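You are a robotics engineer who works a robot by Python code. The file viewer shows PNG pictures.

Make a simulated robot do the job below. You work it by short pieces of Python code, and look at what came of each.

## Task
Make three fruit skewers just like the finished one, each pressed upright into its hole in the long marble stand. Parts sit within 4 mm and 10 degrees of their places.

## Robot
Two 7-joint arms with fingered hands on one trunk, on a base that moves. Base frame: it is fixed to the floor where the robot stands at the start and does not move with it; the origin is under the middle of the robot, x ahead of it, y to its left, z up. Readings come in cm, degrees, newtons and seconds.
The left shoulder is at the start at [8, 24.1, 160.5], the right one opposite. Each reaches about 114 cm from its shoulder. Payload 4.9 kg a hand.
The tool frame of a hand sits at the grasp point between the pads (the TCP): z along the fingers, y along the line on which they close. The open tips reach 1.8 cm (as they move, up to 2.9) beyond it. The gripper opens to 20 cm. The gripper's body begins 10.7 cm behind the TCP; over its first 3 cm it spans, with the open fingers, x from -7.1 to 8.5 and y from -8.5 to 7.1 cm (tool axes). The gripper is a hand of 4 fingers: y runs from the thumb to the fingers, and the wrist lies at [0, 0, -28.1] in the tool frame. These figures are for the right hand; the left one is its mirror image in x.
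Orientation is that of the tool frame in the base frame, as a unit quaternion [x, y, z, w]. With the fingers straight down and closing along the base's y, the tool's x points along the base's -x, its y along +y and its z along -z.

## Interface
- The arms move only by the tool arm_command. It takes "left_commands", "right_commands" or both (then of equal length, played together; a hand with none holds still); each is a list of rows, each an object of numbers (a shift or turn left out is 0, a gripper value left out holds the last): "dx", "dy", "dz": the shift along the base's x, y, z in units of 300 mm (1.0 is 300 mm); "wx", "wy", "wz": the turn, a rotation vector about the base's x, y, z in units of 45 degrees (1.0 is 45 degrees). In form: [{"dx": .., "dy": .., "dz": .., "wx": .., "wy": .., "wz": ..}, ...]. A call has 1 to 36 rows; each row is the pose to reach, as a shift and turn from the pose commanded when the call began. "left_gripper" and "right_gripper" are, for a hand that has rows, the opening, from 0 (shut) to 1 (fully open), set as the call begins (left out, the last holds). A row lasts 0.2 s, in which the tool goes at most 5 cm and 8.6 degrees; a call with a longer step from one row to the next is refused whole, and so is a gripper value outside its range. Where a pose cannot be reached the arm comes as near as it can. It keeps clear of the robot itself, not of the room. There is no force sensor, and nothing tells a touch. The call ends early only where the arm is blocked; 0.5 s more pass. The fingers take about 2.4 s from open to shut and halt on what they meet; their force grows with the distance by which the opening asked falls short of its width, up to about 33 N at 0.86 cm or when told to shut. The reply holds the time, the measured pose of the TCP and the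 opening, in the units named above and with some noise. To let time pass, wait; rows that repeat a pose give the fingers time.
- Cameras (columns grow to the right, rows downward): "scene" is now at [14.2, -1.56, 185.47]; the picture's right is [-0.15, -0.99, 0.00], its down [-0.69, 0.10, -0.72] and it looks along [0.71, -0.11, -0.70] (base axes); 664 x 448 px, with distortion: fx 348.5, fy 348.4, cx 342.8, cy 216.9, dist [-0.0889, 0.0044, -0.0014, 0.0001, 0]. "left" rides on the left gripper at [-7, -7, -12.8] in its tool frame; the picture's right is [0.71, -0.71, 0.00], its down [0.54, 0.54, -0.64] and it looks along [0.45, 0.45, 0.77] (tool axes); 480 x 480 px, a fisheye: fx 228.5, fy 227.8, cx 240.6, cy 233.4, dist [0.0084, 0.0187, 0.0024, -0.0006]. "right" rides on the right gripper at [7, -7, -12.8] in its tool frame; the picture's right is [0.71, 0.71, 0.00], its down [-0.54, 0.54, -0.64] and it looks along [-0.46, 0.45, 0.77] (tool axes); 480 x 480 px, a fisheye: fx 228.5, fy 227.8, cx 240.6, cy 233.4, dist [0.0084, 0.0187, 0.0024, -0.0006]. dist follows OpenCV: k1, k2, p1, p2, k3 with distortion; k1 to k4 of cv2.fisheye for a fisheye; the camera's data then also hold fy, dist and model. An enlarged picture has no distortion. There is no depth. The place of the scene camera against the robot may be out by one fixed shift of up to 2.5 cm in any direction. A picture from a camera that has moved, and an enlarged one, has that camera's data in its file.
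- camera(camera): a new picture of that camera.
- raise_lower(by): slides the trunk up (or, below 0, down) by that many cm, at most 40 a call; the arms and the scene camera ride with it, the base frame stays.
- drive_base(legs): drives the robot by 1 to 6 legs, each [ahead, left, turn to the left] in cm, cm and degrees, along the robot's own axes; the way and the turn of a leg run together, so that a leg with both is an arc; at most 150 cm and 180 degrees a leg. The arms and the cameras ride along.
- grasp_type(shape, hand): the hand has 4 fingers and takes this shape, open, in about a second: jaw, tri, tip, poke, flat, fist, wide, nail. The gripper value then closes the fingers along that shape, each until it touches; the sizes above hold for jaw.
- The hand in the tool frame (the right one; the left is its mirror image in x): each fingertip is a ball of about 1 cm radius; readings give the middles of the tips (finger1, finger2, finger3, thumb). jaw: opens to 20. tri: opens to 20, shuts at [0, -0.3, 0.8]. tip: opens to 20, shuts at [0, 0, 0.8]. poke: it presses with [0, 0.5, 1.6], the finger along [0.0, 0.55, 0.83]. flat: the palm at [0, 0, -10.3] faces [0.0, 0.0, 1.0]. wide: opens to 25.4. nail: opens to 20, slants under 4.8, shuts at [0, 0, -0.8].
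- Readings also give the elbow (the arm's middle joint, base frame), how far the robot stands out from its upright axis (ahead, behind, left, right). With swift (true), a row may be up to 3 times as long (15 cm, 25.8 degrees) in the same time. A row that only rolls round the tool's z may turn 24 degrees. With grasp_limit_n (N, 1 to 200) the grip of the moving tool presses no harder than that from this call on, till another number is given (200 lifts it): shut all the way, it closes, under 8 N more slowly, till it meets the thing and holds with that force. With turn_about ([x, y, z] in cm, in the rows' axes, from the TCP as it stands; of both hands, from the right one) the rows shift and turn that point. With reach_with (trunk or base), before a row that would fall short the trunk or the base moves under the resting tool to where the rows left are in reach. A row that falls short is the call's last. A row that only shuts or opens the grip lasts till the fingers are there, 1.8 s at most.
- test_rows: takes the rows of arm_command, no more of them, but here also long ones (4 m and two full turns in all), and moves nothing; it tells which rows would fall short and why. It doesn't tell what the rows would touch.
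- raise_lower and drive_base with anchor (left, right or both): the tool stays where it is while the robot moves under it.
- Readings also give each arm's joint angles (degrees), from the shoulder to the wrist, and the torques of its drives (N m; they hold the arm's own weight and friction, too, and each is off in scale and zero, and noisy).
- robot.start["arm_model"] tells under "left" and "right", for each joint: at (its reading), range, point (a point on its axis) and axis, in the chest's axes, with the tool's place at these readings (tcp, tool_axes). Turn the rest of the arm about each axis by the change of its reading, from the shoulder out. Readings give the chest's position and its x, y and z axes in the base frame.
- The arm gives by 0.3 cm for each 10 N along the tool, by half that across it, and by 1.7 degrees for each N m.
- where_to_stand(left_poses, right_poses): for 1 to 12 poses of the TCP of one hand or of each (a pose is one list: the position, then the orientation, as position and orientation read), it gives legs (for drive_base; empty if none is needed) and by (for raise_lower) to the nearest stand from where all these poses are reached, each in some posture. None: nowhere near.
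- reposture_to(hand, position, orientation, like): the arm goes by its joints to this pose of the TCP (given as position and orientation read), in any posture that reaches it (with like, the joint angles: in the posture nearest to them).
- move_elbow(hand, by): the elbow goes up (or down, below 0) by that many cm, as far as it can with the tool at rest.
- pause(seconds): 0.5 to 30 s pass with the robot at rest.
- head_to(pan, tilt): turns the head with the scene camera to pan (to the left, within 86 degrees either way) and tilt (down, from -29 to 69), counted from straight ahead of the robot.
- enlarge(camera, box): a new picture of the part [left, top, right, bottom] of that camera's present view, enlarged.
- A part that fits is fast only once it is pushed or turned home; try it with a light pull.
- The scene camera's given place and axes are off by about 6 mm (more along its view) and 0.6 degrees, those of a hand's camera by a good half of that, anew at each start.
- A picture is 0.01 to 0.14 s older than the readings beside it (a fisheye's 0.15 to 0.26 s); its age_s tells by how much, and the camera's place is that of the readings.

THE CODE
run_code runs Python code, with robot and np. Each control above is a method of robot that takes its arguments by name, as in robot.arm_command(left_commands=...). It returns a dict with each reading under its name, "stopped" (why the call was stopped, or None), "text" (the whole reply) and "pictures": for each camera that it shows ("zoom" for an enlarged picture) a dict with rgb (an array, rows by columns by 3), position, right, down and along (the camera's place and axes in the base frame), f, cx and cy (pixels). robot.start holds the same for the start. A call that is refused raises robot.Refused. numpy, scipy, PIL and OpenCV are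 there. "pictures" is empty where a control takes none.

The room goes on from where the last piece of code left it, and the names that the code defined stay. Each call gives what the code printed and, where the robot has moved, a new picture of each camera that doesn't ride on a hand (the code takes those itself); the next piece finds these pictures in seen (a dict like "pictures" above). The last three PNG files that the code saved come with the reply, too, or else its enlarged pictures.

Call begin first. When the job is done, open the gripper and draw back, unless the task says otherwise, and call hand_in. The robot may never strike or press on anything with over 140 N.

Request:
begin()

```text
The code runs in /workdir/runs/start0.
t: 0.0
left_position: [71.23, 39.2, 117.07]
left_orientation: [0.0, 1.0, 0.0, -0.001]
left_width: 19.97
left_shape: jaw
left_fingertips: [[-11.01, -0.05, 0.83], [-0.01, 11.06, 0.76], [10.94, -0.06, 0.76], [0.08, -10.98, 0.74]]
left_joint angles: [-25.1, 49.5, 62.2, 91.2, -46.1, -111.4, 43.1]
left_joint torques: [-0.33, 28.2, -9.91, 14.12, 0.0, 0.39, -0.47]
left_elbow: [41.69, 12.19, 132.77]
right_position: [65.96, -15.31, 106.21]
right_orientation: [0.0, 1.0, 0.001, -0.001]
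right_width: 19.96
right_shape: jaw
right_fingertips: [[10.95, -0.05, 0.8], [0.03, 10.95, 0.74], [-10.84, -0.04, 0.83], [-0.02, -11.03, 0.82]]
right_joint angles: [11.7, 21.8, -26.3, 96.4, 10.5, -115.5, -72.5]
right_joint torques: [1.12, 21.9, 0.14, 9.96, 0.04, 0.23, -0.27]
right_elbow: [27.77, -26.21, 120.43]
trunk travel left (down, up): [-62.3, 21.7]
robot x, y, heading: [0.09, 0.01, -0.2]
stands out: [83.3, 30.0, 51.3, 33.3]
chest position: [0.71, 0.05, 160.43]
chest axes: [[1.0, 0.0, -0.0048], [0.0, 1.0, -0.0001], [0.0048, 0.0001, 1.0]]
head pan, tilt: [-8.7, 43.9]
at 0 s; pictures: scene
```

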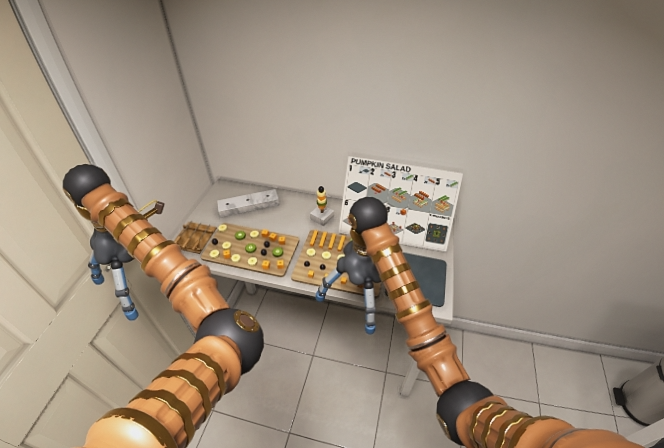

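```python
from PIL import Image
import json
def save(p,name):
    Image.fromarray(p['rgb']).save(name)
r=robot.enlarge(camera='scene',box=[170,150,470,350])
z=r['pictures']['zoom']; save(z,'a.png'); print({k:v for k,v in z.items() if k!='rgb'}, z['rgb'].shape)
r=robot.enlarge(camera='scene',box=[170,180,310,290])
save(r['pictures']['zoom'],'b.png')
r=robot.enlarge(camera='scene',box=[280,170,370,260])
save(r['pictures']['zoom'],'c.png')
print(robot.start.keys())
print(robot.start['arm_model'])
print({k:v for k,v in robot.start['pictures']['scene'].items() if k!='rgb'})
```

```text
{'position': array([ 14.2 ,  -1.56, 185.47]), 'right': array([-1.505e-01, -9.886e-01,  8.000e-04]), 'down': array([-0.6892,  0.1043, -0.7171]), 'along': array([ 0.7088, -0.1084, -0.697 ]), 'f': 745.5, 'cx': 384.3, 'cy': 148.4, 'age_s': 0.037} (447, 664, 3)
dict_keys(['stopped', 'text', 't', 'left_position', 'left_orientation', 'left_width', 'left_shape', 'left_fingertips', 'left_joint angles', 'left_joint torques', 'left_elbow', 'right_position', 'right_orientation', 'right_width', 'right_shape', 'right_fingertips', 'right_joint angles', 'right_joint torques', 'right_elbow', 'trunk travel left (down, up)', 'robot x, y, heading', 'stands out', 'chest position', 'chest axes', 'head pan, tilt', 'pictures', 'arm_model'])
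{'left': {'at': [-25.14, 49.46, 62.25, 91.2, -46.13, -111.4, 43.15], 'range': [[-107.0, 107.0], [-66.0, 124.0], [-147.0, 147.0], [2.0, 147.0], [-164.0, 164.0], [-115.0, 115.0], [-172.0, 172.0]], 'point': [[7.18, 24.08, 11.08], [7.23, 24.08, 0.05], [16.51, 19.75, -8.62], [40.82, 12.43, -27.39], [52.11, 20.13, -25.14], [69.9, 39.19, -14.75], [69.96, 39.19, -21.75]], 'axis': [[-0.0048, -0.0001, 1.0], [-0.4248, -0.9053, -0.0021], [-0.6911, 0.3228, 0.6467], [0.3197, -0.6659, 0.674], [-0.6337, -0.6792, -0.3704], [0.7295, -0.684, 0.0063], [-0.0086, 0.0, 1.0]], 'slides': [False, False, False, False, False, False, False], 'tcp': [70.14, 39.19, -42.82], 'tool_axes': [[-1.0, 0.0001, -0.0086], [0.0001, 1.0, 0.0], [0.0086, 0.0, -1.0]]}, 'right': {'at': [11.73, 21.81, -26.33, 96.38, 10.46, -115.52, -72.48], 'range': [[-107.0, 107.0], [-66.0, 124.0], [-147.0, 147.0], [2.0, 147.0], [-164.0, 164.0], [-115.0, 115.0], [-172.0, 172.0]], 'point': [[7.18, -24.11, 11.08], [7.23, -24.11, 0.05], [12.17, -25.12, -12.38], [27.44, -26.38, -40.0], [40.69, -22.98, -37.87], [64.74, -15.35, -25.57], [64.8, -15.35, -32.57]], 'axis': [[0.0048, 0.0001, -1.0], [-0.2032, -0.9791, -0.001], [0.3682, -0.0754, -0.9267], [0.2202, -0.9613, 0.1658], [0.8568, 0.2718, 0.4382], [0.3012, -0.9536, 0.0027], [0.0085, -0.0001, -1.0]], 'slides': [False, False, False, False, False, False, False], 'tcp': [64.98, -15.35, -53.64], 'tool_axes': [[-1.0, -0.0001, -0.0085], [-0.0001, 1.0, -0.0001], [0.0085, -0.0001, -1.0]]}}
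{'position': array([ 14.2 ,  -1.56, 185.47]), 'right': array([-1.505e-01, -9.886e-01,  8.000e-04]), 'down': array([-0.6892,  0.1043, -0.7171]), 'along': array([ 0.7088, -0.1084, -0.697 ]), 'f': 348.5, 'cx': 342.8, 'cy': 216.9, 'fy': 348.4, 'dist': array([-0.0889,  0.0044, -0.0014,  0.0001,  0.    ]), 'model': 'radial', 'age_s': 0.037}
at 0 s; pictures: a.png, b.png, c.png
```

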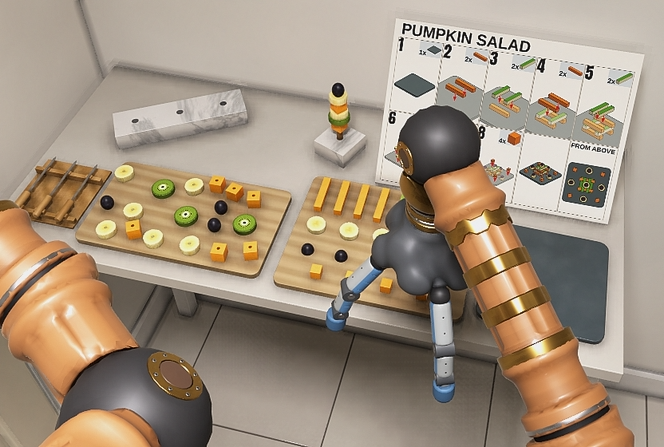

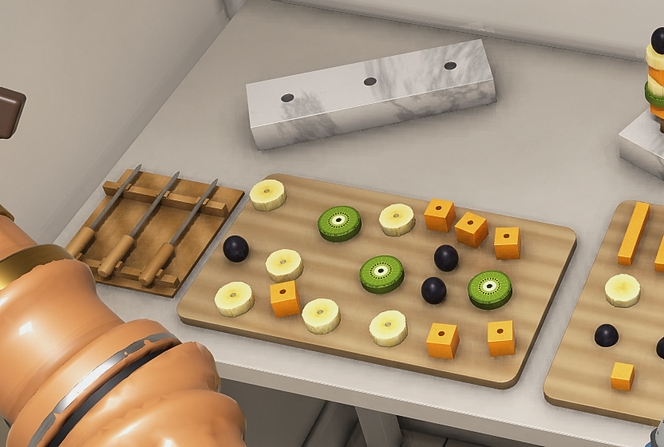

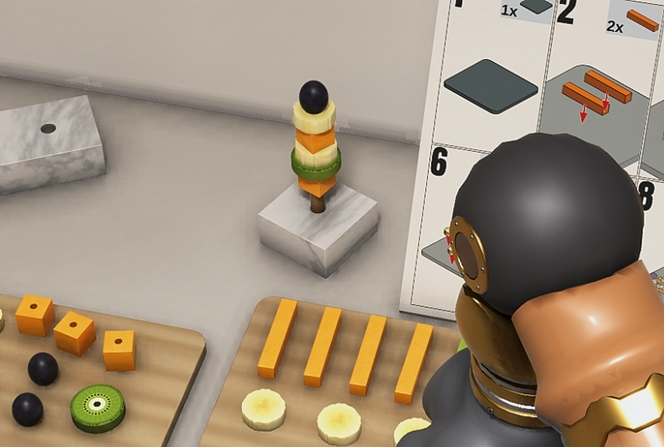

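```python
r=robot.enlarge(camera='scene',box=[295,180,349,230]); save(r['pictures']['zoom'],'a.png'); zm=r['pictures']['zoom']
r=robot.enlarge(camera='scene',box=[170,210,230,260]); save(r['pictures']['zoom'],'b.png'); zs=r['pictures']['zoom']
r=robot.enlarge(camera='scene',box=[210,180,290,225]); save(r['pictures']['zoom'],'c.png'); zh=r['pictures']['zoom']
for z in (zm,zs,zh): print({k:v for k,v in z.items() if k!='rgb'}, z['rgb'].shape)
```

```text
{'position': array([ 14.2 ,  -1.56, 185.47]), 'right': array([-1.505e-01, -9.886e-01,  8.000e-04]), 'down': array([-0.6892,  0.1043, -0.7171]), 'along': array([ 0.7088, -0.1084, -0.697 ]), 'f': 3106.3, 'cx': 518.1, 'cy': 329.7, 'age_s': 0.037} (447, 664, 3)
{'position': array([ 14.2 ,  -1.56, 185.47]), 'right': array([-1.505e-01, -9.886e-01,  8.000e-04]), 'down': array([-0.6892,  0.1043, -0.7171]), 'along': array([ 0.7088, -0.1084, -0.697 ]), 'f': 3034.0, 'cx': 1599.1, 'cy': 60.6, 'age_s': 0.037} (447, 664, 3)
{'position': array([ 14.2 ,  -1.56, 185.47]), 'right': array([-1.505e-01, -9.886e-01,  8.000e-04]), 'down': array([-0.6892,  0.1043, -0.7171]), 'along': array([ 0.7088, -0.1084, -0.697 ]), 'f': 2829.7, 'cx': 1093.7, 'cy': 341.3, 'age_s': 0.037} (447, 664, 3)
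at 0 s; pictures: a.png, b.png, c.png
```

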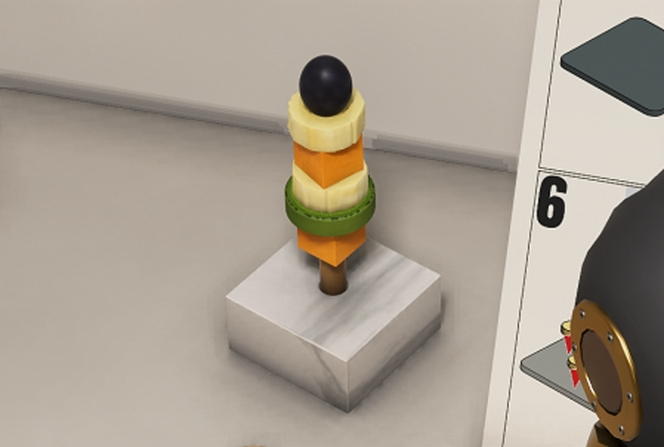

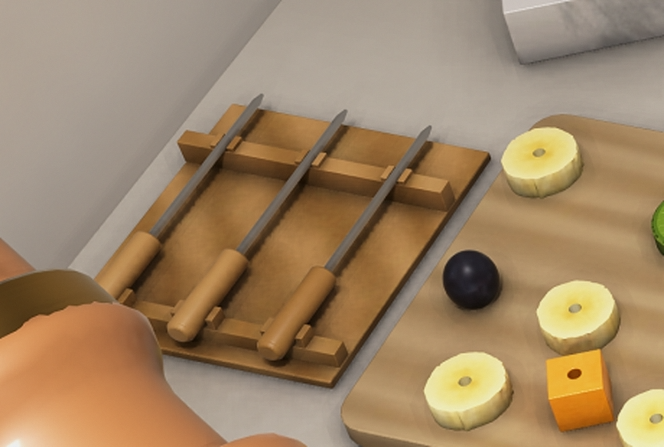

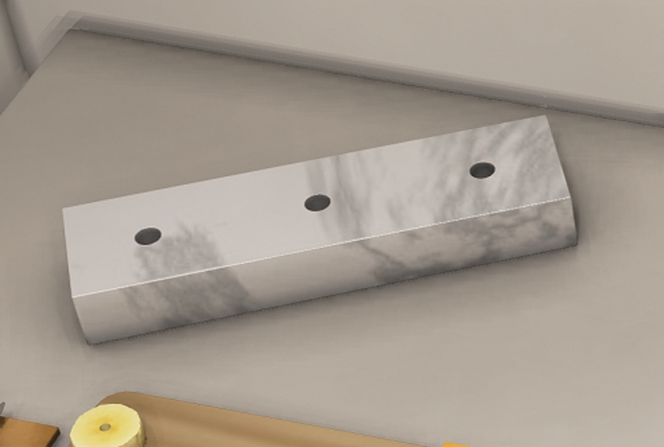

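```python
lib = r'''
import numpy as np, cv2, json, pickle
from PIL import Image, ImageDraw
from scipy.spatial.transform import Rotation as Rot
np.set_printoptions(precision=2, suppress=True, linewidth=160)
def save(p,name,scale=1):
    im=Image.fromarray(p['rgb'] if isinstance(p,dict) else p)
    if scale!=1: im=im.resize((int(im.width*scale),int(im.height*scale)),Image.LANCZOS)
    im.save(name)
def camR(p):
    R=np.array([p['right'],p['down'],p['along']],float).T
    U,_,V=np.linalg.svd(R); return U@V
def Kof(p):
    return np.array([[p['f'],0,p['cx']],[0,p.get('fy',p['f']),p['cy']],[0,0,1.]])
def rayc(p,u,v):
    K=Kof(p); m=p.get('model')
    pt=np.array([[[u,v]]],float)
    if m is None: x,y=(u-K[0,2])/K[0,0],(v-K[1,2])/K[1,1]; d=np.array([x,y,1.])
    elif m=='radial': x,y=cv2.undistortPointsIter(pt,K,np.array(p['dist'],float),None,None,(3,50,1e-9))[0,0]; d=np.array([x,y,1.])
    else:
        x,y=(u-K[0,2])/K[0,0],(v-K[1,2])/K[1,1]; td=np.hypot(x,y); k=p['dist']; t=td
        for i in range(20):
            t=td/(1+k[0]*t**2+k[1]*t**4+k[2]*t**6+k[3]*t**8)
        d=np.array([x/max(td,1e-9)*np.sin(t),y/max(td,1e-9)*np.sin(t),np.cos(t)])
    return d/np.linalg.norm(d)
def ray(p,u,v):
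    return np.array(p['position'],float), camR(p)@rayc(p,u,v)
def projc(p,c):
    c=np.atleast_2d(c); K=Kof(p); m=p.get('model')
    if m is None: x,y=c[:,0]/c[:,2],c[:,1]/c[:,2]
    elif m=='radial':
        x,y=c[:,0]/c[:,2],c[:,1]/c[:,2]; k=p['dist']; r2=x*x+y*y; f=1+k[0]*r2+k[1]*r2*r2+k[4]*r2**3
        x,y=x*f+2*k[2]*x*y+k[3]*(r2+2*x*x), y*f+k[2]*(r2+2*y*y)+2*k[3]*x*y
    else:
        r=np.hypot(c[:,0],c[:,1]); t=np.arctan2(r,c[:,2]); k=p['dist']
        td=t*(1+k[0]*t**2+k[1]*t**4+k[2]*t**6+k[3]*t**8)
        x,y=c[:,0]/np.maximum(r,1e-9)*td,c[:,1]/np.maximum(r,1e-9)*td
    return np.stack([x*K[0,0]+K[0,2],y*K[1,1]+K[1,2]],1)
def proj(p,P):
    P=np.array(P,float); o=projc(p,(np.atleast_2d(P)-np.array(p['position']))@camR(p))
    return o[0] if P.ndim==1 else o
def onz(p,u,v,z):
    o,d=ray(p,u,v); return o+d*(z-o[2])/d[2]
def tri(obs):
    A=np.zeros((3,3)); b=np.zeros(3); rs=[ray(*o) for o in obs]
    for o,d in rs:
        M=np.eye(3)-np.outer(d,d); A+=M; b+=M@o
    P=np.linalg.solve(A,b)
    return P,np.array([np.linalg.norm(np.cross(P-o,d)) for o,d in rs])
def info(p): return {k:v for k,v in p.items() if k!='rgb'}
'''
open('lib.py','w').write(lib); exec(lib)
S0=robot.start['pictures']['scene']
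r=robot.camera(camera='left'); L0=r['pictures']['left']; save(L0,'a.png',1.6)
r=robot.camera(camera='right'); R0=r['pictures']['right']; save(R0,'b.png',1.6)
print(info(L0),info(R0))
print(r['text'])
for z in (70,80,90):
    print(z,[onz(S0,u,v,z) for u,v in [(218,178),(451,320),(250,250),(195,237),(248,202)]])
```

```text
{'position': array([ 78.31,  32.18, 129.84]), 'right': array([-0.71, -0.71,  0.  ]), 'down': array([-0.54,  0.54,  0.64]), 'along': array([-0.46,  0.46, -0.76]), 'f': 228.5, 'cx': 240.6, 'cy': 233.4, 'fy': 227.8, 'dist': array([ 0.01,  0.02,  0.  , -0.  ]), 'model': 'fisheye', 'age_s': 0.195} {'position': array([ 59.04, -22.49, 119.16]), 'right': array([-0.71,  0.71,  0.  ]), 'down': array([0.54, 0.54, 0.64]), 'along': array([ 0.45,  0.46, -0.77]), 'f': 228.5, 'cx': 240.6, 'cy': 233.4, 'fy': 227.8, 'dist': array([ 0.01,  0.02,  0.  , -0.  ]), 'model': 'fisheye', 'age_s': 0.205}
taken
70 [array([171.78,  43.08,  70.  ]), array([ 71.56, -50.81,  70.  ]), array([117.19,  23.59,  70.  ]), array([128.65,  49.06,  70.  ]), array([149.28,  25.79,  70.  ])]
80 [array([158.13,  39.22,  80.  ]), array([ 66.59, -46.55,  80.  ]), array([108.27,  21.41,  80.  ]), array([118.74,  44.68,  80.  ]), array([137.58,  23.42,  80.  ])]
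90 [array([144.49,  35.35,  90.  ]), array([ 61.62, -42.28,  90.  ]), array([99.35, 19.23, 90.  ]), array([108.83,  40.29,  90.  ]), array([125.88,  21.05,  90.  ])]
at 0 s; pictures: a.png, b.png
```

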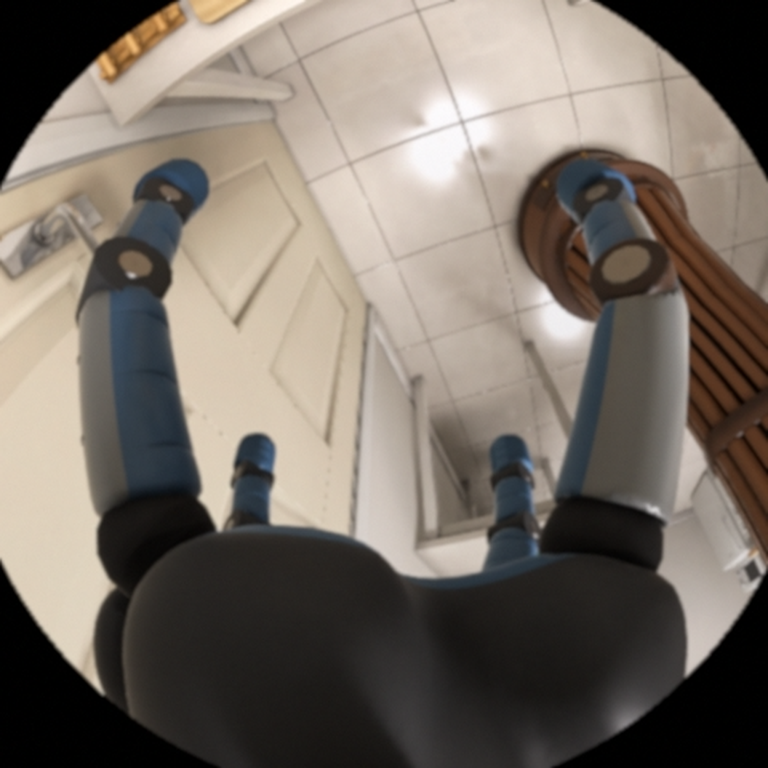

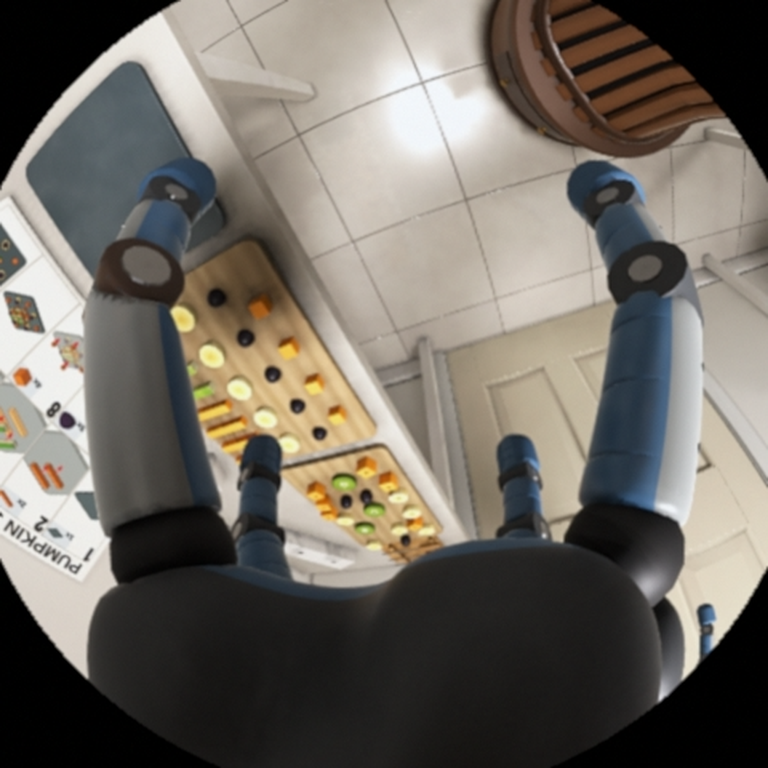

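```python
r=robot.enlarge(camera='scene',box=[170,180,310,290]); zb=r['pictures']['zoom']
for a,b in [((490,289),(344,482)),((501,338),(366,466)),((443,340),(388,481)),((622,376),(337,414)),((606,335),(320,433)),((433,290),(366,496))]:
    print(tri([(zb,*a),(R0,b[0]/1.6,b[1]/1.6)]))
r=robot.head_to(pan=50,tilt=40); save(r['pictures']['scene'],'a.png'); 
r=robot.head_to(pan=-60,tilt=45); save(r['pictures']['scene'],'b.png')
r=robot.head_to(pan=0,tilt=65); save(r['pictures']['scene'],'c.png')
r=robot.head_to(pan=5,tilt=44)
```

```text
(array([101.01,   9.81,  85.22]), array([0.02, 0.02]))
(array([94.62,  8.9 , 85.54]), array([0.11, 0.11]))
(array([94.88, 14.07, 85.89]), array([0.12, 0.12]))
(array([89.13, -1.64, 84.99]), array([0.12, 0.12]))
(array([94.32, -0.58, 84.62]), array([0.06, 0.06]))
(array([101.24,  15.07,  85.67]), array([0.06, 0.06]))
Traceback (most recent call last):
  File "code4", line 5, in <module>
    r=robot.head_to(pan=50,tilt=40); save(r['pictures']['scene'],'a.png');
                                          ~~~~~~~~~~~~~^^^^^^^^^
KeyError: 'scene'
at 2 s; pictures: scene, 010_zoom.png
```

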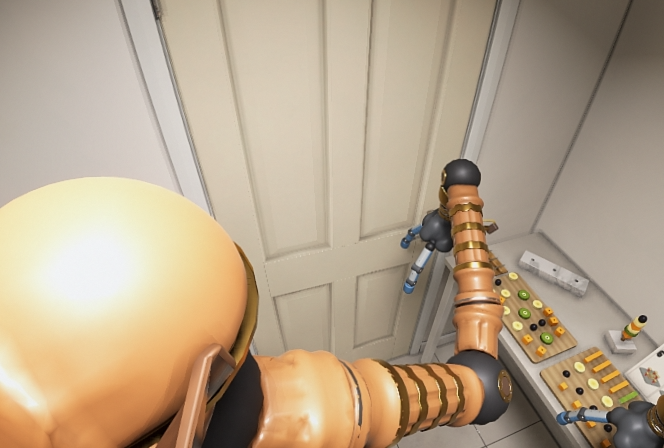

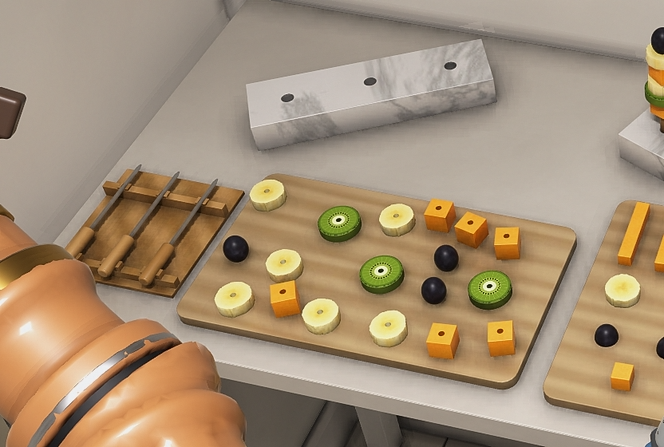

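```python
Sl=seen['scene']
def shot(c): return robot.camera(camera=c)['pictures'][c]
robot.head_to(pan=-60,tilt=45); Sr=shot('scene'); save(Sr,'a.png')
robot.head_to(pan=0,tilt=68); Sd=shot('scene'); save(Sd,'b.png')
robot.head_to(pan=5,tilt=44)
zt=82
print('table back-left corner',onz(S0,218,178,zt),onz(Sl,538,231,zt))
print('table front right',onz(S0,451,320,zt), 'back right', onz(S0,457,222,zt))
print('door floor',onz(Sl,415,355,0),onz(Sl,330,360,0))
for nm,(u,v) in dict(h1=(287,98),h2=(370,81),h3=(450,65)).items(): print(nm,onz(zb,u,v,86))
for nm,(u,v) in dict(s1t=(263,94),s2t=(346,110),s3t=(431,125),s2b=(180,335),s3b=(270,352)).items(): print(nm,onz(zs,u,v,84.5))
for u,v in [(177,318),(515,388),(578,232),(247,173),(130,338),(500,425)]: print(onz(zb,u,v,83))
print('model',onz(zm,333,288,86))
```

```text
table back-left corner [155.4   38.45  82.  ] [150.79  38.26  82.  ]
table front right [ 65.6  -45.69  82.  ] back right [109.08 -65.03  82.  ]
door floor [104.77  57.35   0.  ] [66.   86.42  0.  ]
h1 [130.56  30.84  86.  ]
h2 [132.04  22.13  86.  ]
h3 [133.44  13.52  86.  ]
s1t [124.08  45.41  84.5 ]
s2t [122.39  41.39  84.5 ]
s3t [120.78  37.32  84.5 ]
s2b [109.16  46.58  84.5 ]
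s3b [107.57  42.54  84.5 ]
[103.8   39.42  83.  ]
[90.88  8.03 83.  ]
[109.14   1.19  83.  ]
[122.7   34.94  83.  ]
[102.    43.42  83.  ]
[87.07  9.46 83.  ]
model [119.4   -8.93  86.  ]
at 7 s; pictures: scene, a.png, b.png
```

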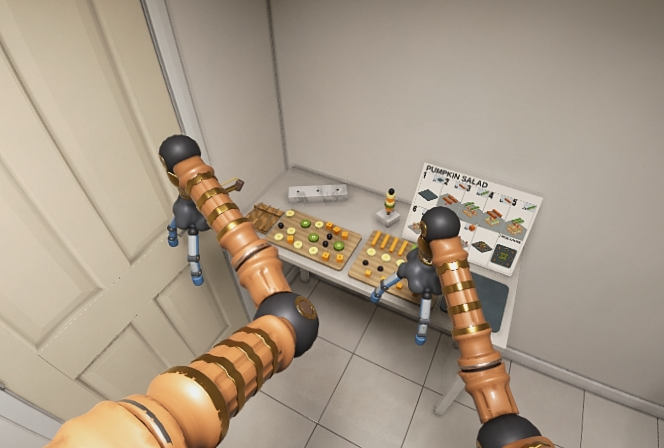

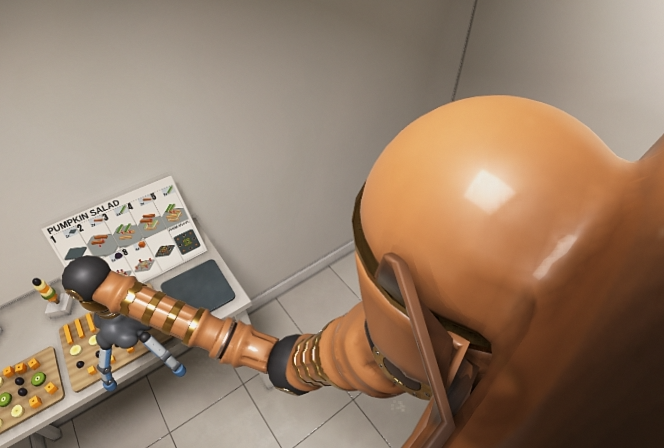

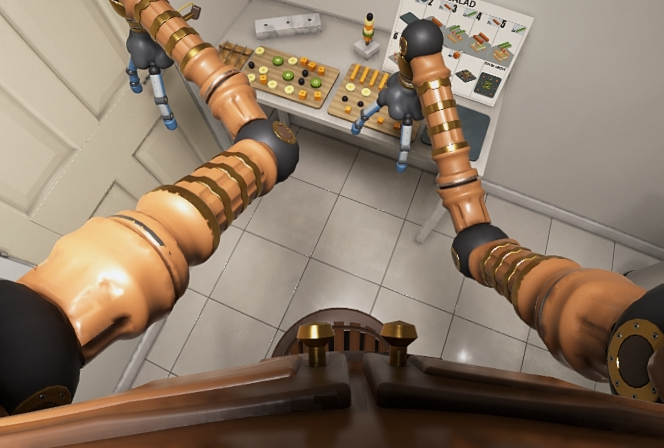

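```python
lib2 = r'''
ST={}
def upd(r):
    for k,v in r.items():
        if k not in('pictures','text'): ST[k]=v
    if r.get('stopped'): print('STOPPED:',r['stopped'])
    return r
def shot(c): return robot.camera(camera=c)['pictures'][c]
def zoom(c,box): return robot.enlarge(camera=c,box=[int(round(b)) for b in box])['pictures']['zoom']
def pose(h): return np.array(ST[h+'_position'],float), Rot.from_quat(ST[h+'_orientation'])
def mkrow(d,w): 
    d=np.array(d)/30.; w=np.degrees(w)/45.
    return dict(dx=float(d[0]),dy=float(d[1]),dz=float(d[2]),wx=float(w[0]),wy=float(w[1]),wz=float(w[2]))
def rows_rel(d,w=(0,0,0),step=3.,astep=6.,hold=0,nmin=1):
    d=np.array(d,float); w=np.array(w,float)
    n=max(nmin,int(np.ceil(np.linalg.norm(d)/step-1e-9)),int(np.ceil(np.degrees(np.linalg.norm(w))/astep-1e-9)))
    return [mkrow(d*(i+1)/n,w*(i+1)/n) for i in range(n)]+[mkrow(d,w)]*hold
def rel(h,d,w=(0,0,0),step=3.,astep=6.,hold=0,grip=None,**kw):
    d=np.array(d,float); w=np.array(w,float)
    n=len(rows_rel(d,w,step,astep,hold)); parts=int(np.ceil(n/34))
    for i in range(parts):
        a={h+'_commands':rows_rel(d/parts,w/parts,step,astep,hold if i==parts-1 else 0)}
        if grip is not None: a[h+'_gripper']=float(grip)
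        r=upd(robot.arm_command(**a,**kw))
        if r.get('stopped'): break
    return r
def delta(h,p,R=None):
    p0,R0=pose(h)
    return (np.array(p,float)-p0 if p is not None else np.zeros(3)), ((R*R0.inv()).as_rotvec() if R is not None else np.zeros(3))
def go(h,p,R=None,**kw):
    d,w=delta(h,p,R); r=rel(h,d,w,**kw)
    d,w=delta(h,p,R)
    if np.linalg.norm(d)>0.4 or np.degrees(np.linalg.norm(w))>1.5: print('go: off by',d,np.degrees(w))
    return r
def test(h,p,R=None):
    d,w=delta(h,p,R)
    return robot.test_rows(**{h+'_commands':rows_rel(d,w,8,15)})
def grip(h,g,n=1,**kw):
    a={h+'_commands':[mkrow((0,0,0),(0,0,0))]*n,h+'_gripper':float(g)}
    return upd(robot.arm_command(**a,**kw))
def Rzy(z,y):
    z=np.array(z,float); z/=np.linalg.norm(z); y=np.array(y,float); y=y-z*(y@z); y/=np.linalg.norm(y)
    return Rot.from_matrix(np.array([np.cross(y,z),y,z]).T)
def show(h):
    p,R=pose(h); M=R.as_matrix()
    print(h,'p',p,'y',M[:,1],'z',M[:,2],'w',ST[h+'_width'],'q',ST[h+'_joint angles'],'elbow',ST[h+'_elbow'])
'''
open('lib2.py','w').write(lib2); exec(lib2)
r=upd(robot.pause(seconds=0.5)); print(r['text'])
for sh in ['tri','tip','nail','poke','fist','jaw']:
    r=upd(robot.grasp_type(shape=sh,hand='right')); print(sh,ST['right_fingertips'],ST['right_width'])
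    if sh in('tri','tip','nail','jaw'):
        for g in (0.3,0.15,0.05):
            grip('right',g); print('  ',g,ST['right_fingertips'],ST['right_width'])
        globals()['H_'+sh]=(shot('right'),zoom('scene',[340,190,490,360]))
W=Image.new('RGB',(1440,930))
for i,sh in enumerate(['tri','tip','jaw']):
    a,b=globals()['H_'+sh]; W.paste(Image.fromarray(a['rgb']),(480*i,0)); W.paste(Image.fromarray(b['rgb'][:,92:572]),(480*i,480))
W.save('a.png')
print(test('left',[52,18,122])['text'])
```

```text
t: 7.5
left_position: [71.21, 39.19, 117.09]
left_orientation: [0.0, 1.0, 0.0, -0.001]
left_width: 19.97
left_shape: jaw
left_fingertips: [[-11.01, -0.05, 0.83], [-0.01, 11.06, 0.76], [10.94, -0.06, 0.76], [0.08, -10.98, 0.74]]
left_joint angles: [-25.1, 49.5, 62.2, 91.2, -46.2, -111.5, 43.1]
left_joint torques: [-0.31, 27.19, -10.42, 14.99, 0.25, 0.37, -0.36]
left_elbow: [41.69, 12.19, 132.77]
right_position: [65.98, -15.28, 106.22]
right_orientation: [0.0, 1.0, 0.001, -0.001]
right_width: 19.96
right_shape: jaw
right_fingertips: [[10.95, -0.05, 0.8], [0.03, 10.95, 0.74], [-10.84, -0.04, 0.83], [-0.02, -11.03, 0.82]]
right_joint angles: [11.7, 21.9, -26.3, 96.3, 10.5, -115.6, -72.4]
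right_joint torques: [0.92, 22.03, 0.03, 9.98, 0.09, 0.28, -0.27]
right_elbow: [28.09, -26.22, 120.31]
trunk travel left (down, up): [-62.3, 21.7]
robot x, y, heading: [0.09, 0.01, -0.2]
stands out: [83.3, 30.0, 51.3, 33.3]
chest position: [0.71, 0.05, 160.42]
chest axes: [[1.0, 0.0, -0.0048], [0.0, 1.0, -0.0001], [0.0048, 0.0001, 1.0]]
head pan, tilt: [4.9, 44.1]
tri [[10.95, -0.05, 0.8], [0.03, 10.95, 0.74], [-10.84, -0.04, 0.83], [-0.02, -11.03, 0.82]] 19.96
   0.3 [[3.98, -0.05, 0.85], [0.04, 3.99, 0.79], [-4.01, -0.01, 0.85], [0.01, -3.97, 0.78]] 6.05
   0.15 [[1.51, -0.03, 0.47], [-0.04, 1.38, 0.41], [-1.41, -0.06, 0.42], [-0.07, -1.9, 0.52]] 2.91
   0.05 [[1.12, 0.04, 0.66], [0.0, 1.16, 0.64], [-1.08, 0.02, 0.6], [0.03, -1.14, 0.54]] 1.16
tip [[14.01, -0.06, -0.88], [0.1, 10.79, 0.89], [-13.96, 0.0, -0.93], [0.08, -10.93, 0.97]] 19.34
   0.3 [[14.49, 0.03, -1.4], [0.01, 3.53, 0.71], [-14.54, 0.05, -1.29], [-0.09, -3.92, 0.76]] 6.01
   0.15 [[14.25, 0.06, -0.95], [0.06, 2.19, 0.72], [-14.14, 0.04, -0.85], [0.04, -2.38, 0.81]] 2.96
   0.05 [[13.97, 0.01, -0.69], [0.0, 0.68, 0.3], [-13.67, -0.07, -0.62], [0.06, -0.91, 0.52]] 1.06
nail [[14.66, 0.02, -1.28], [-0.06, 10.85, 0.83], [-14.42, -0.05, -1.03], [-0.05, -10.84, 0.93]] 18.86
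   0.3 [[14.3, 0.03, -1.07], [0.03, 2.56, -0.55], [-13.97, -0.03, -0.75], [0.0, -2.98, -0.2]] 4.29
   0.15 [[14.29, -0.04, -1.0], [-0.01, 2.45, -0.87], [-13.91, -0.08, -0.69], [-0.07, -2.45, -0.84]] 3.0
   0.05 [[14.44, 0.06, -1.23], [0.05, 1.36, -0.93], [-14.29, 0.01, -0.96], [-0.04, -1.56, -0.79]] 0.98
poke [[3.31, -0.02, -3.85], [-0.04, 3.17, -3.46], [-3.28, -0.05, -3.5], [-0.06, 0.22, 0.74]] 0.02
fist [[0.58, -0.85, -0.9], [-0.28, 0.12, -0.8], [-0.51, -1.12, -0.76], [-0.06, 0.25, -2.46]] 0.02
jaw [[9.41, -0.31, 1.3], [0.04, 9.46, 1.31], [-8.95, -0.45, 1.43], [0.02, -10.61, 0.93]] 19.85
   0.3 [[3.97, 0.03, 0.79], [-0.04, 3.98, 0.74], [-3.92, 0.07, 0.81], [0.01, -3.98, 0.77]] 5.92
   0.15 [[2.44, 0.01, 0.84], [0.01, 2.43, 0.81], [-2.37, -0.01, 0.8], [0.03, -2.47, 0.94]] 2.95
   0.05 [[0.98, -0.07, 0.43], [-0.01, 0.94, 0.48], [-0.91, 0.02, 0.51], [-0.05, -1.21, 0.51]] 1.35
every row is in reach
left fingertips at the last pose, as now bent (base frame): [[62.9, 18.0, 121.2], [51.9, 29.0, 121.2], [40.9, 18.0, 121.2], [51.9, 7.0, 121.2]]
at 39 s; pictures: scene, a.png
```

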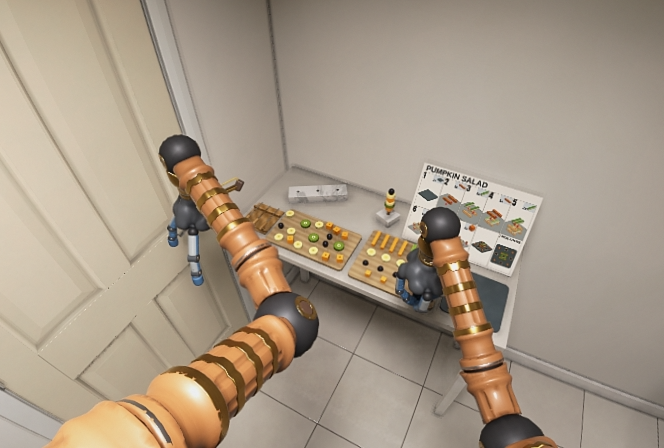

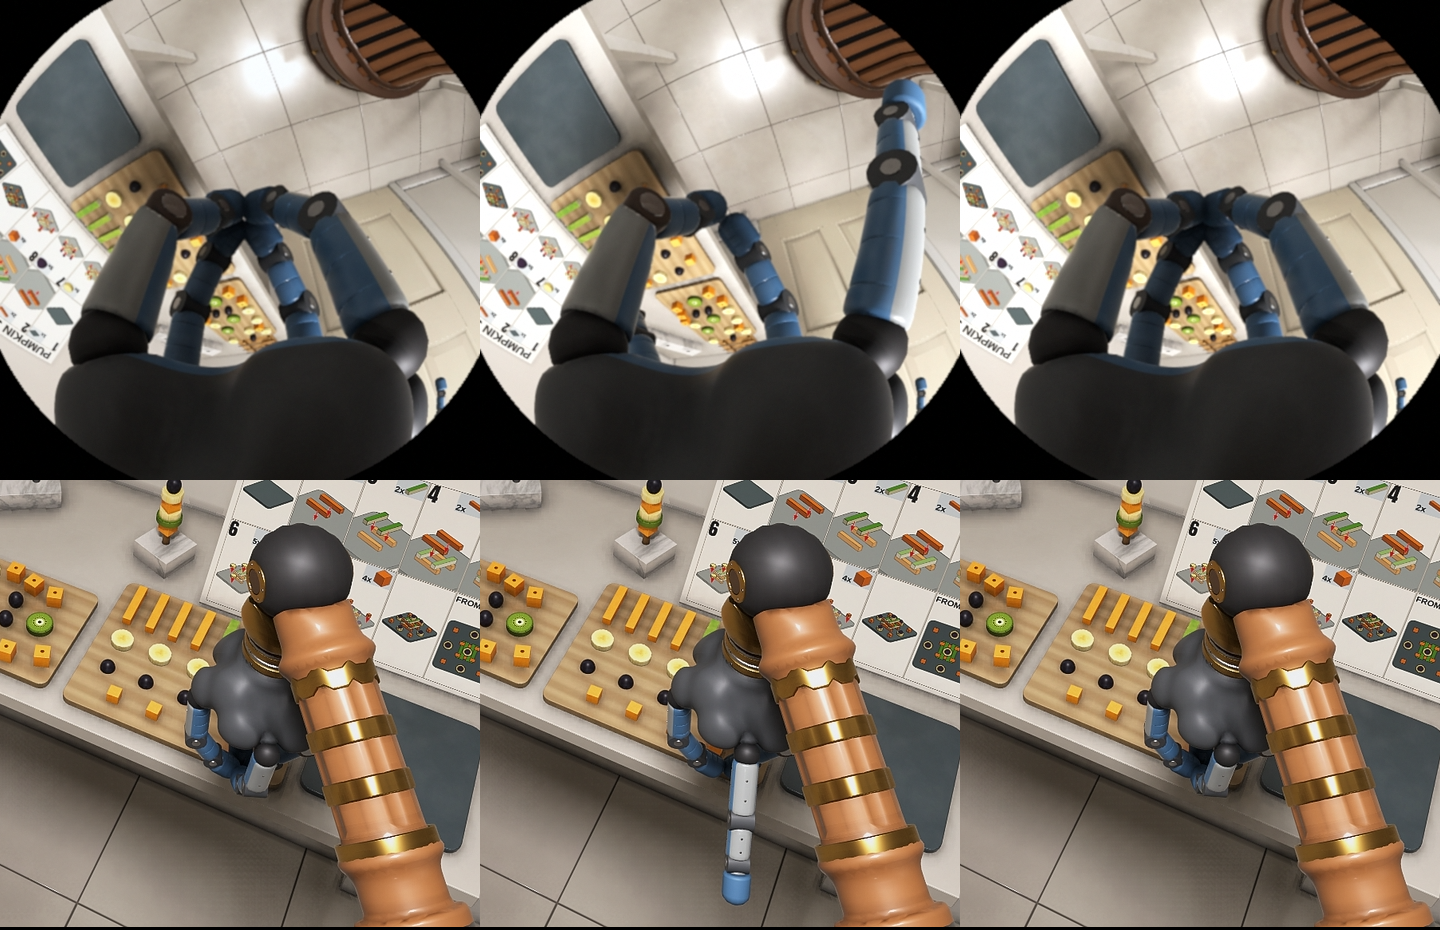

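```python
go('right',[62,-22,112],grip=0.3); show('right')
go('left',[55,16,120],grip=0.3); show('left'); print(ST['stands out'])
print(onz(Sd,215,285,0),onz(Sd,130,375,0),onz(Sd,247,170,0))
save(Sd,'a.png',2)
```

```text
right p [ 62.11 -22.   111.89] y [0.   1.   0.01] z [ 0.    0.01 -1.  ] w 6.09 q [50.0, 36.2, -71.0, 108.3, 38.4, -115.5, -54.1] elbow [28.63, -42.68, 125.14]
left p [ 54.95  15.98 120.03] y [0. 1. 0.] z [-0.  0. -1.] w 5.94 q [-70.4, 67.2, 93.6, 122.6, -68.7, -99.2, 38.8] elbow [25.62, -13.28, 143.13]
[71.0, 30.0, 33.9, 51.5]
[44.42 67.57  0.  ] [ -1.96 106.36   0.  ] [113.46  57.25   0.  ]
at 44 s; pictures: scene, a.png
```

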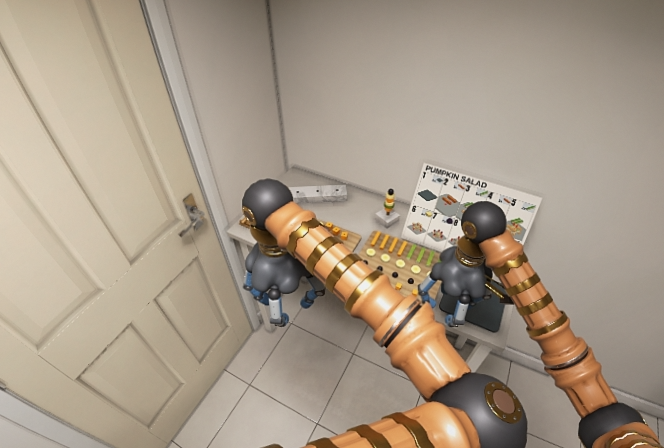

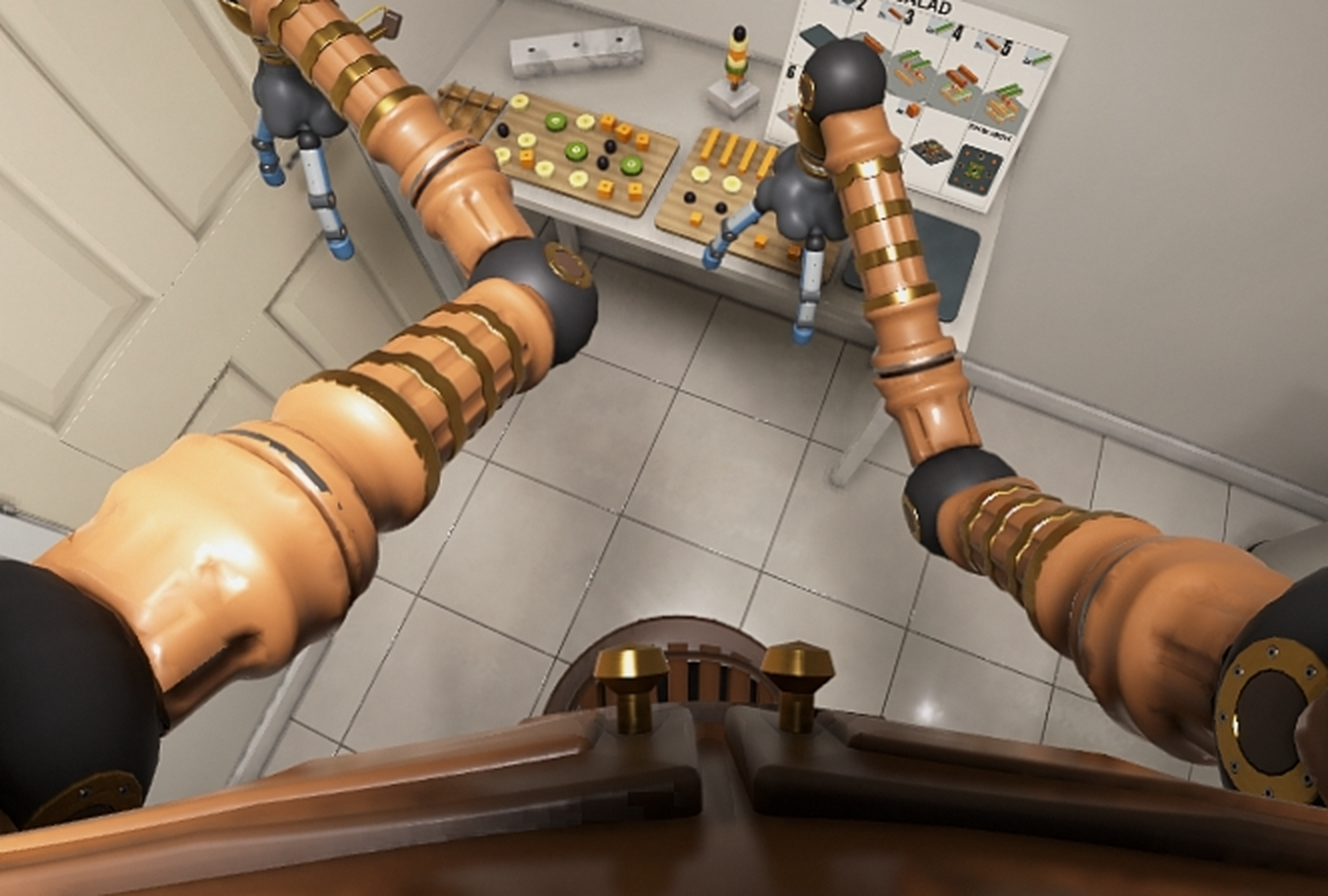

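```python
S1=seen['scene']
th=np.radians(-22.); A=np.array([np.cos(th),np.sin(th),0]); B=np.array([-np.sin(th),np.cos(th),0]); Z=np.array([0,0,1.])
def T(P): P=np.array(P,float); return np.stack([P@A,P@B,P@Z],-1)
def W(a,b=None,z=None):
    if b is None: a,b,z=a
    return a*A+b*B+z*Z
for u,v in [(253,332),(215,378),(172,441)]: print('door floor',T(onz(S1,u,v,0)))
for u,v in [(985/2,383/2),(1300/2,515/2),(505,358)]: print('back wall floor',T(onz(Sd if u!=505 else S1,u,v,0)))
print('tile',[T(onz(Sd,u/2,v/2,0)) for u,v in [(560,660),(620,517),(679,390),(718,298),(763,572),(907,627),(1055,683),(486,461)]])
lib3=r'''
AM=robot.start['arm_model']
def fk(h,q,chest=None,all=False):
    m=AM[h]; R=np.eye(3); t=np.zeros(3); pts=[]; axs=[]
    for i in range(7):
        p=np.array(m['point'][i]); a=np.array(m['axis'][i]); a=a/np.linalg.norm(a)
        pts.append(R@p+t); axs.append(R@a)
        Ri=Rot.from_rotvec(a*np.radians(q[i]-m['at'][i])).as_matrix()
        t=t+R@(p-Ri@p); R=R@Ri
    tcp=R@np.array(m['tcp'])+t; TR=R@np.array(m['tool_axes']).T
    c,C=chest if chest is not None else (np.array(ST['chest position']),np.array(ST['chest axes']).T)
    if all: return C@tcp+c, C@TR, np.array(pts)@C.T+c, np.array(axs)@C.T
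    return C@tcp+c, C@TR
from scipy.optimize import least_squares
def ik(h,p,R,q0,chest=None,wreg=0.002,margin=3):
    rg=np.array(AM[h]['range']); q0=np.clip(np.array(q0,float),rg[:,0]+margin+.1,rg[:,1]-margin-.1); M=R.as_matrix()
    def f(q):
        P,TR=fk(h,q,chest)
        return np.r_[P-p,Rot.from_matrix(TR@M.T).as_rotvec()*30,(q-q0)*wreg]
    s=least_squares(f,q0,bounds=(rg[:,0]+margin,rg[:,1]-margin),max_nfev=60)
    return s.x,np.linalg.norm(s.fun[:6])
'''
open('lib3.py','w').write(lib3); exec(lib3)
for h in ('left','right'):
    P,TR,pts,ax=fk(h,ST[h+'_joint angles'],all=True); print(P,TR,pts); show(h)
for q in ([0,0,0,2,0,0,0],[0,0,0,60,0,0,0],[0,-20,0,70,0,-40,0],[0,-30,0,40,0,0,0]):
    P,TR,pts,ax=fk('left',q,all=True); print(q,P,TR[:,2],pts[3],pts[5])
```

```text
door floor [74.03 95.49  0.  ]
door floor [42.65 97.35  0.  ]
door floor [ 8.14 95.61  0.  ]
back wall floor [125.01 -44.62   0.  ]
back wall floor [ 120.04 -143.83    0.  ]
back wall floor [123.06 -38.29   0.  ]
tile [array([ 8.48, 37.49, -0.  ]), array([48.26, 38.45,  0.  ]), array([89.07, 37.95,  0.  ]), array([122.3 ,  38.63,   0.  ]), array([48.64, -2.21,  0.  ]), array([ 48.84, -41.6 ,   0.  ]), array([ 48.87, -81.66,   0.  ]), array([48.8 , 79.62,  0.  ])]
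[ 54.18  16.14 120.27] [[-1.  0.  0.]
 [ 0.  1.  0.]
 [-0.  0. -1.]] [[  7.72  23.9  171.79]
 [  7.73  23.92 160.76]
 [ 11.89  12.28 155.55]
 [ 25.43 -13.4  143.14]
 [ 36.77  -5.47 143.8 ]
 [ 54.13  16.11 148.34]
 [ 54.14  16.12 141.34]]
left p [ 54.95  15.98 120.03] y [0. 1. 0.] z [-0.  0. -1.] w 5.94 q [-70.4, 67.2, 93.6, 122.6, -68.7, -99.2, 38.8] elbow [25.62, -13.28, 143.13]
[ 61.43 -21.97 112.27] [[-1.   -0.    0.  ]
 [-0.    1.    0.01]
 [-0.    0.01 -1.  ]] [[  7.72 -24.29 171.7 ]
 [  7.73 -24.27 160.67]
 [ 12.85 -30.3  149.84]
 [ 28.51 -42.68 125.36]
 [ 40.8  -36.95 128.16]
 [ 61.28 -22.13 140.34]
 [ 61.32 -22.09 133.34]]
right p [ 62.08 -22.18 111.93] y [0.   1.   0.01] z [ 0.    0.01 -1.  ] w 6.09 q [49.8, 36.2, -71.0, 108.0, 38.3, -115.3, -54.1] elbow [28.64, -42.61, 125.41]
[0, 0, 0, 2, 0, 0, 0] [10.26 24.14 46.58] [ 0.04  0.   -1.  ] [ 11.92  24.01 116.04] [ 9.26 24.09 74.63]
[0, 0, 0, 60, 0, 0, 0] [69.95 24.08 77.83] [ 0.87  0.   -0.5 ] [ 11.92  24.01 116.04] [45.63 24.05 91.84]
[0, -20, 0, 70, 0, -40, 0] [30.26 24.12 59.98] [ 0.17  0.   -0.98] [ -3.62  24.01 117.3 ] [25.36 24.06 87.62]
[0, -30, 0, 40, 0, 0, 0] [-2.97 24.13 50.92] [ 0.17  0.   -0.98] [-11.    24.   119.94] [-7.87 24.08 78.56]
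at 44 s; pictures: none, as the robot has not moved
```

```python
q=[0,-20,5,60,0,-35,0]
P,TR=fk('left',q); print(P,TR)
try:
    r=upd(robot.reposture_to(hand='left',position=list(map(float,P)),orientation=list(map(float,Rot.from_matrix(TR).as_quat())),like=q))
    show('left'); print(ST['stands out'])
except robot.Refused as e: print(e)
```

```text
[22.06 28.46 55.15] [[-0.08  0.99  0.09]
 [ 1.    0.08  0.04]
 [ 0.03  0.09 -1.  ]]
left p [22.07 28.6  55.22] y [0.99 0.08 0.09] z [ 0.08  0.04 -1.  ] w 5.95 q [-0.1, -20.8, 5.1, 61.3, 0.3, -35.5, 0.1] elbow [-4.14, 24.53, 116.92]
[71.0, 30.0, 37.3, 51.4]
at 53 s; pictures: scene
```

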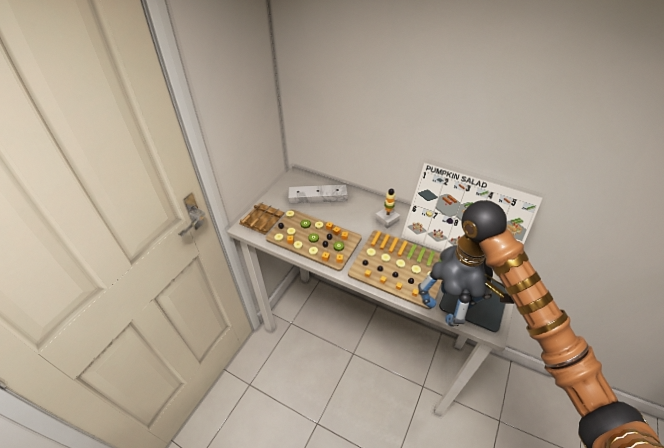

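```python
S2=seen['scene']; z2a=zoom('scene',[225,175,365,275]); save(z2a,'a.png',2)
go('right',[56,-18,115]); show('right')
r=upd(robot.drive_base(legs=[[0,0,-22]])); print(ST['robot x, y, heading'])
r=upd(robot.drive_base(legs=[[0,48,0],[34,0,0]])); print(ST['robot x, y, heading'],T([*ST['robot x, y, heading'][:2],0]),ST['stands out'])
r=upd(robot.head_to(pan=15,tilt=58))
show('right')
```

```text
right p [ 56.03 -18.07 115.07] y [ 0.  1. -0.] z [ 0.01 -0.   -1.  ] w 6.09 q [53.6, 42.7, -82.5, 118.8, 47.9, -115.3, -38.1] elbow [29.59, -46.31, 128.15]
[0.49, -0.23, -21.8]
[49.12, 32.08, -21.8] [33.53 48.14  0.  ] [65.1, 30.0, 37.3, 55.3]
right p [ 94.73  -5.3  115.11] y [0.37 0.93 0.  ] z [ 0.  0. -1.] w 6.09 q [53.5, 42.8, -82.3, 118.6, 48.2, -115.6, -38.2] elbow [59.91, -21.61, 128.14]
at 62 s; pictures: scene, a.png
```

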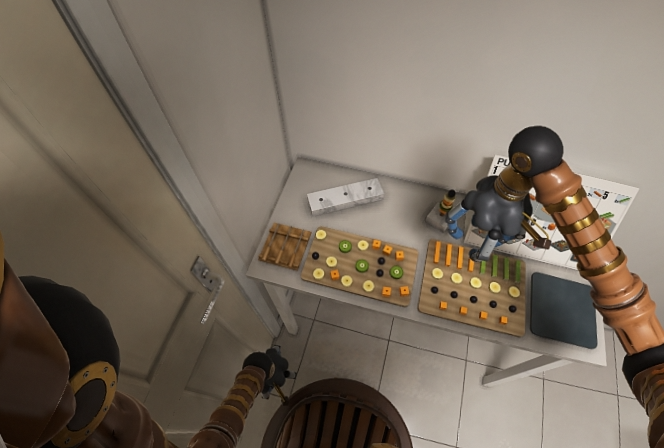

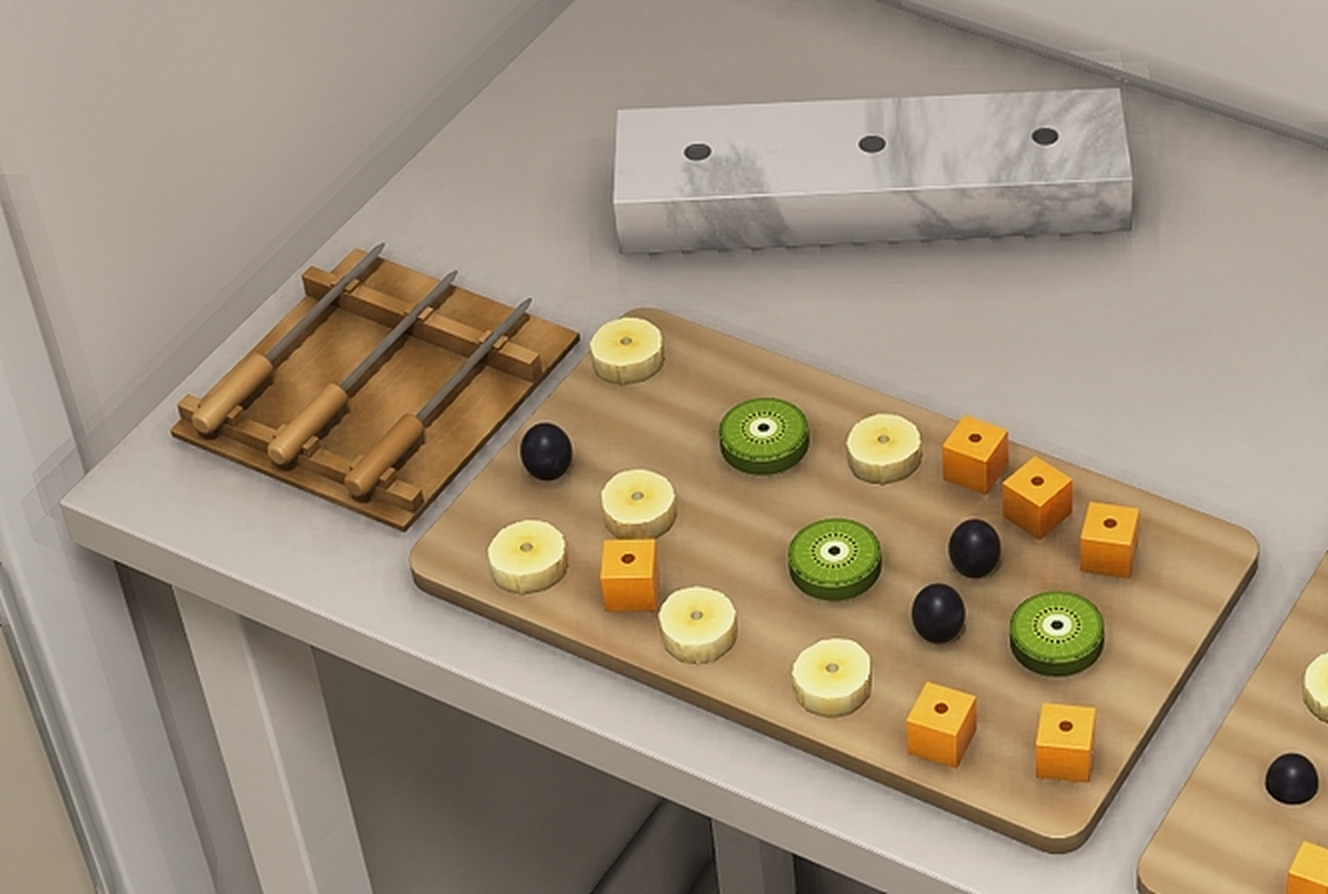

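```python
S3=seen['scene']
z3a=zoom('scene',[250,170,430,310]); save(z3a,'a.png',2)
z3b=zoom('scene',[255,215,325,275]); save(z3b,'b.png',2)
z3c=zoom('scene',[415,180,485,240]); save(z3c,'c.png',2)
```

```text
at 62 s; pictures: a.png, b.png, c.png
```

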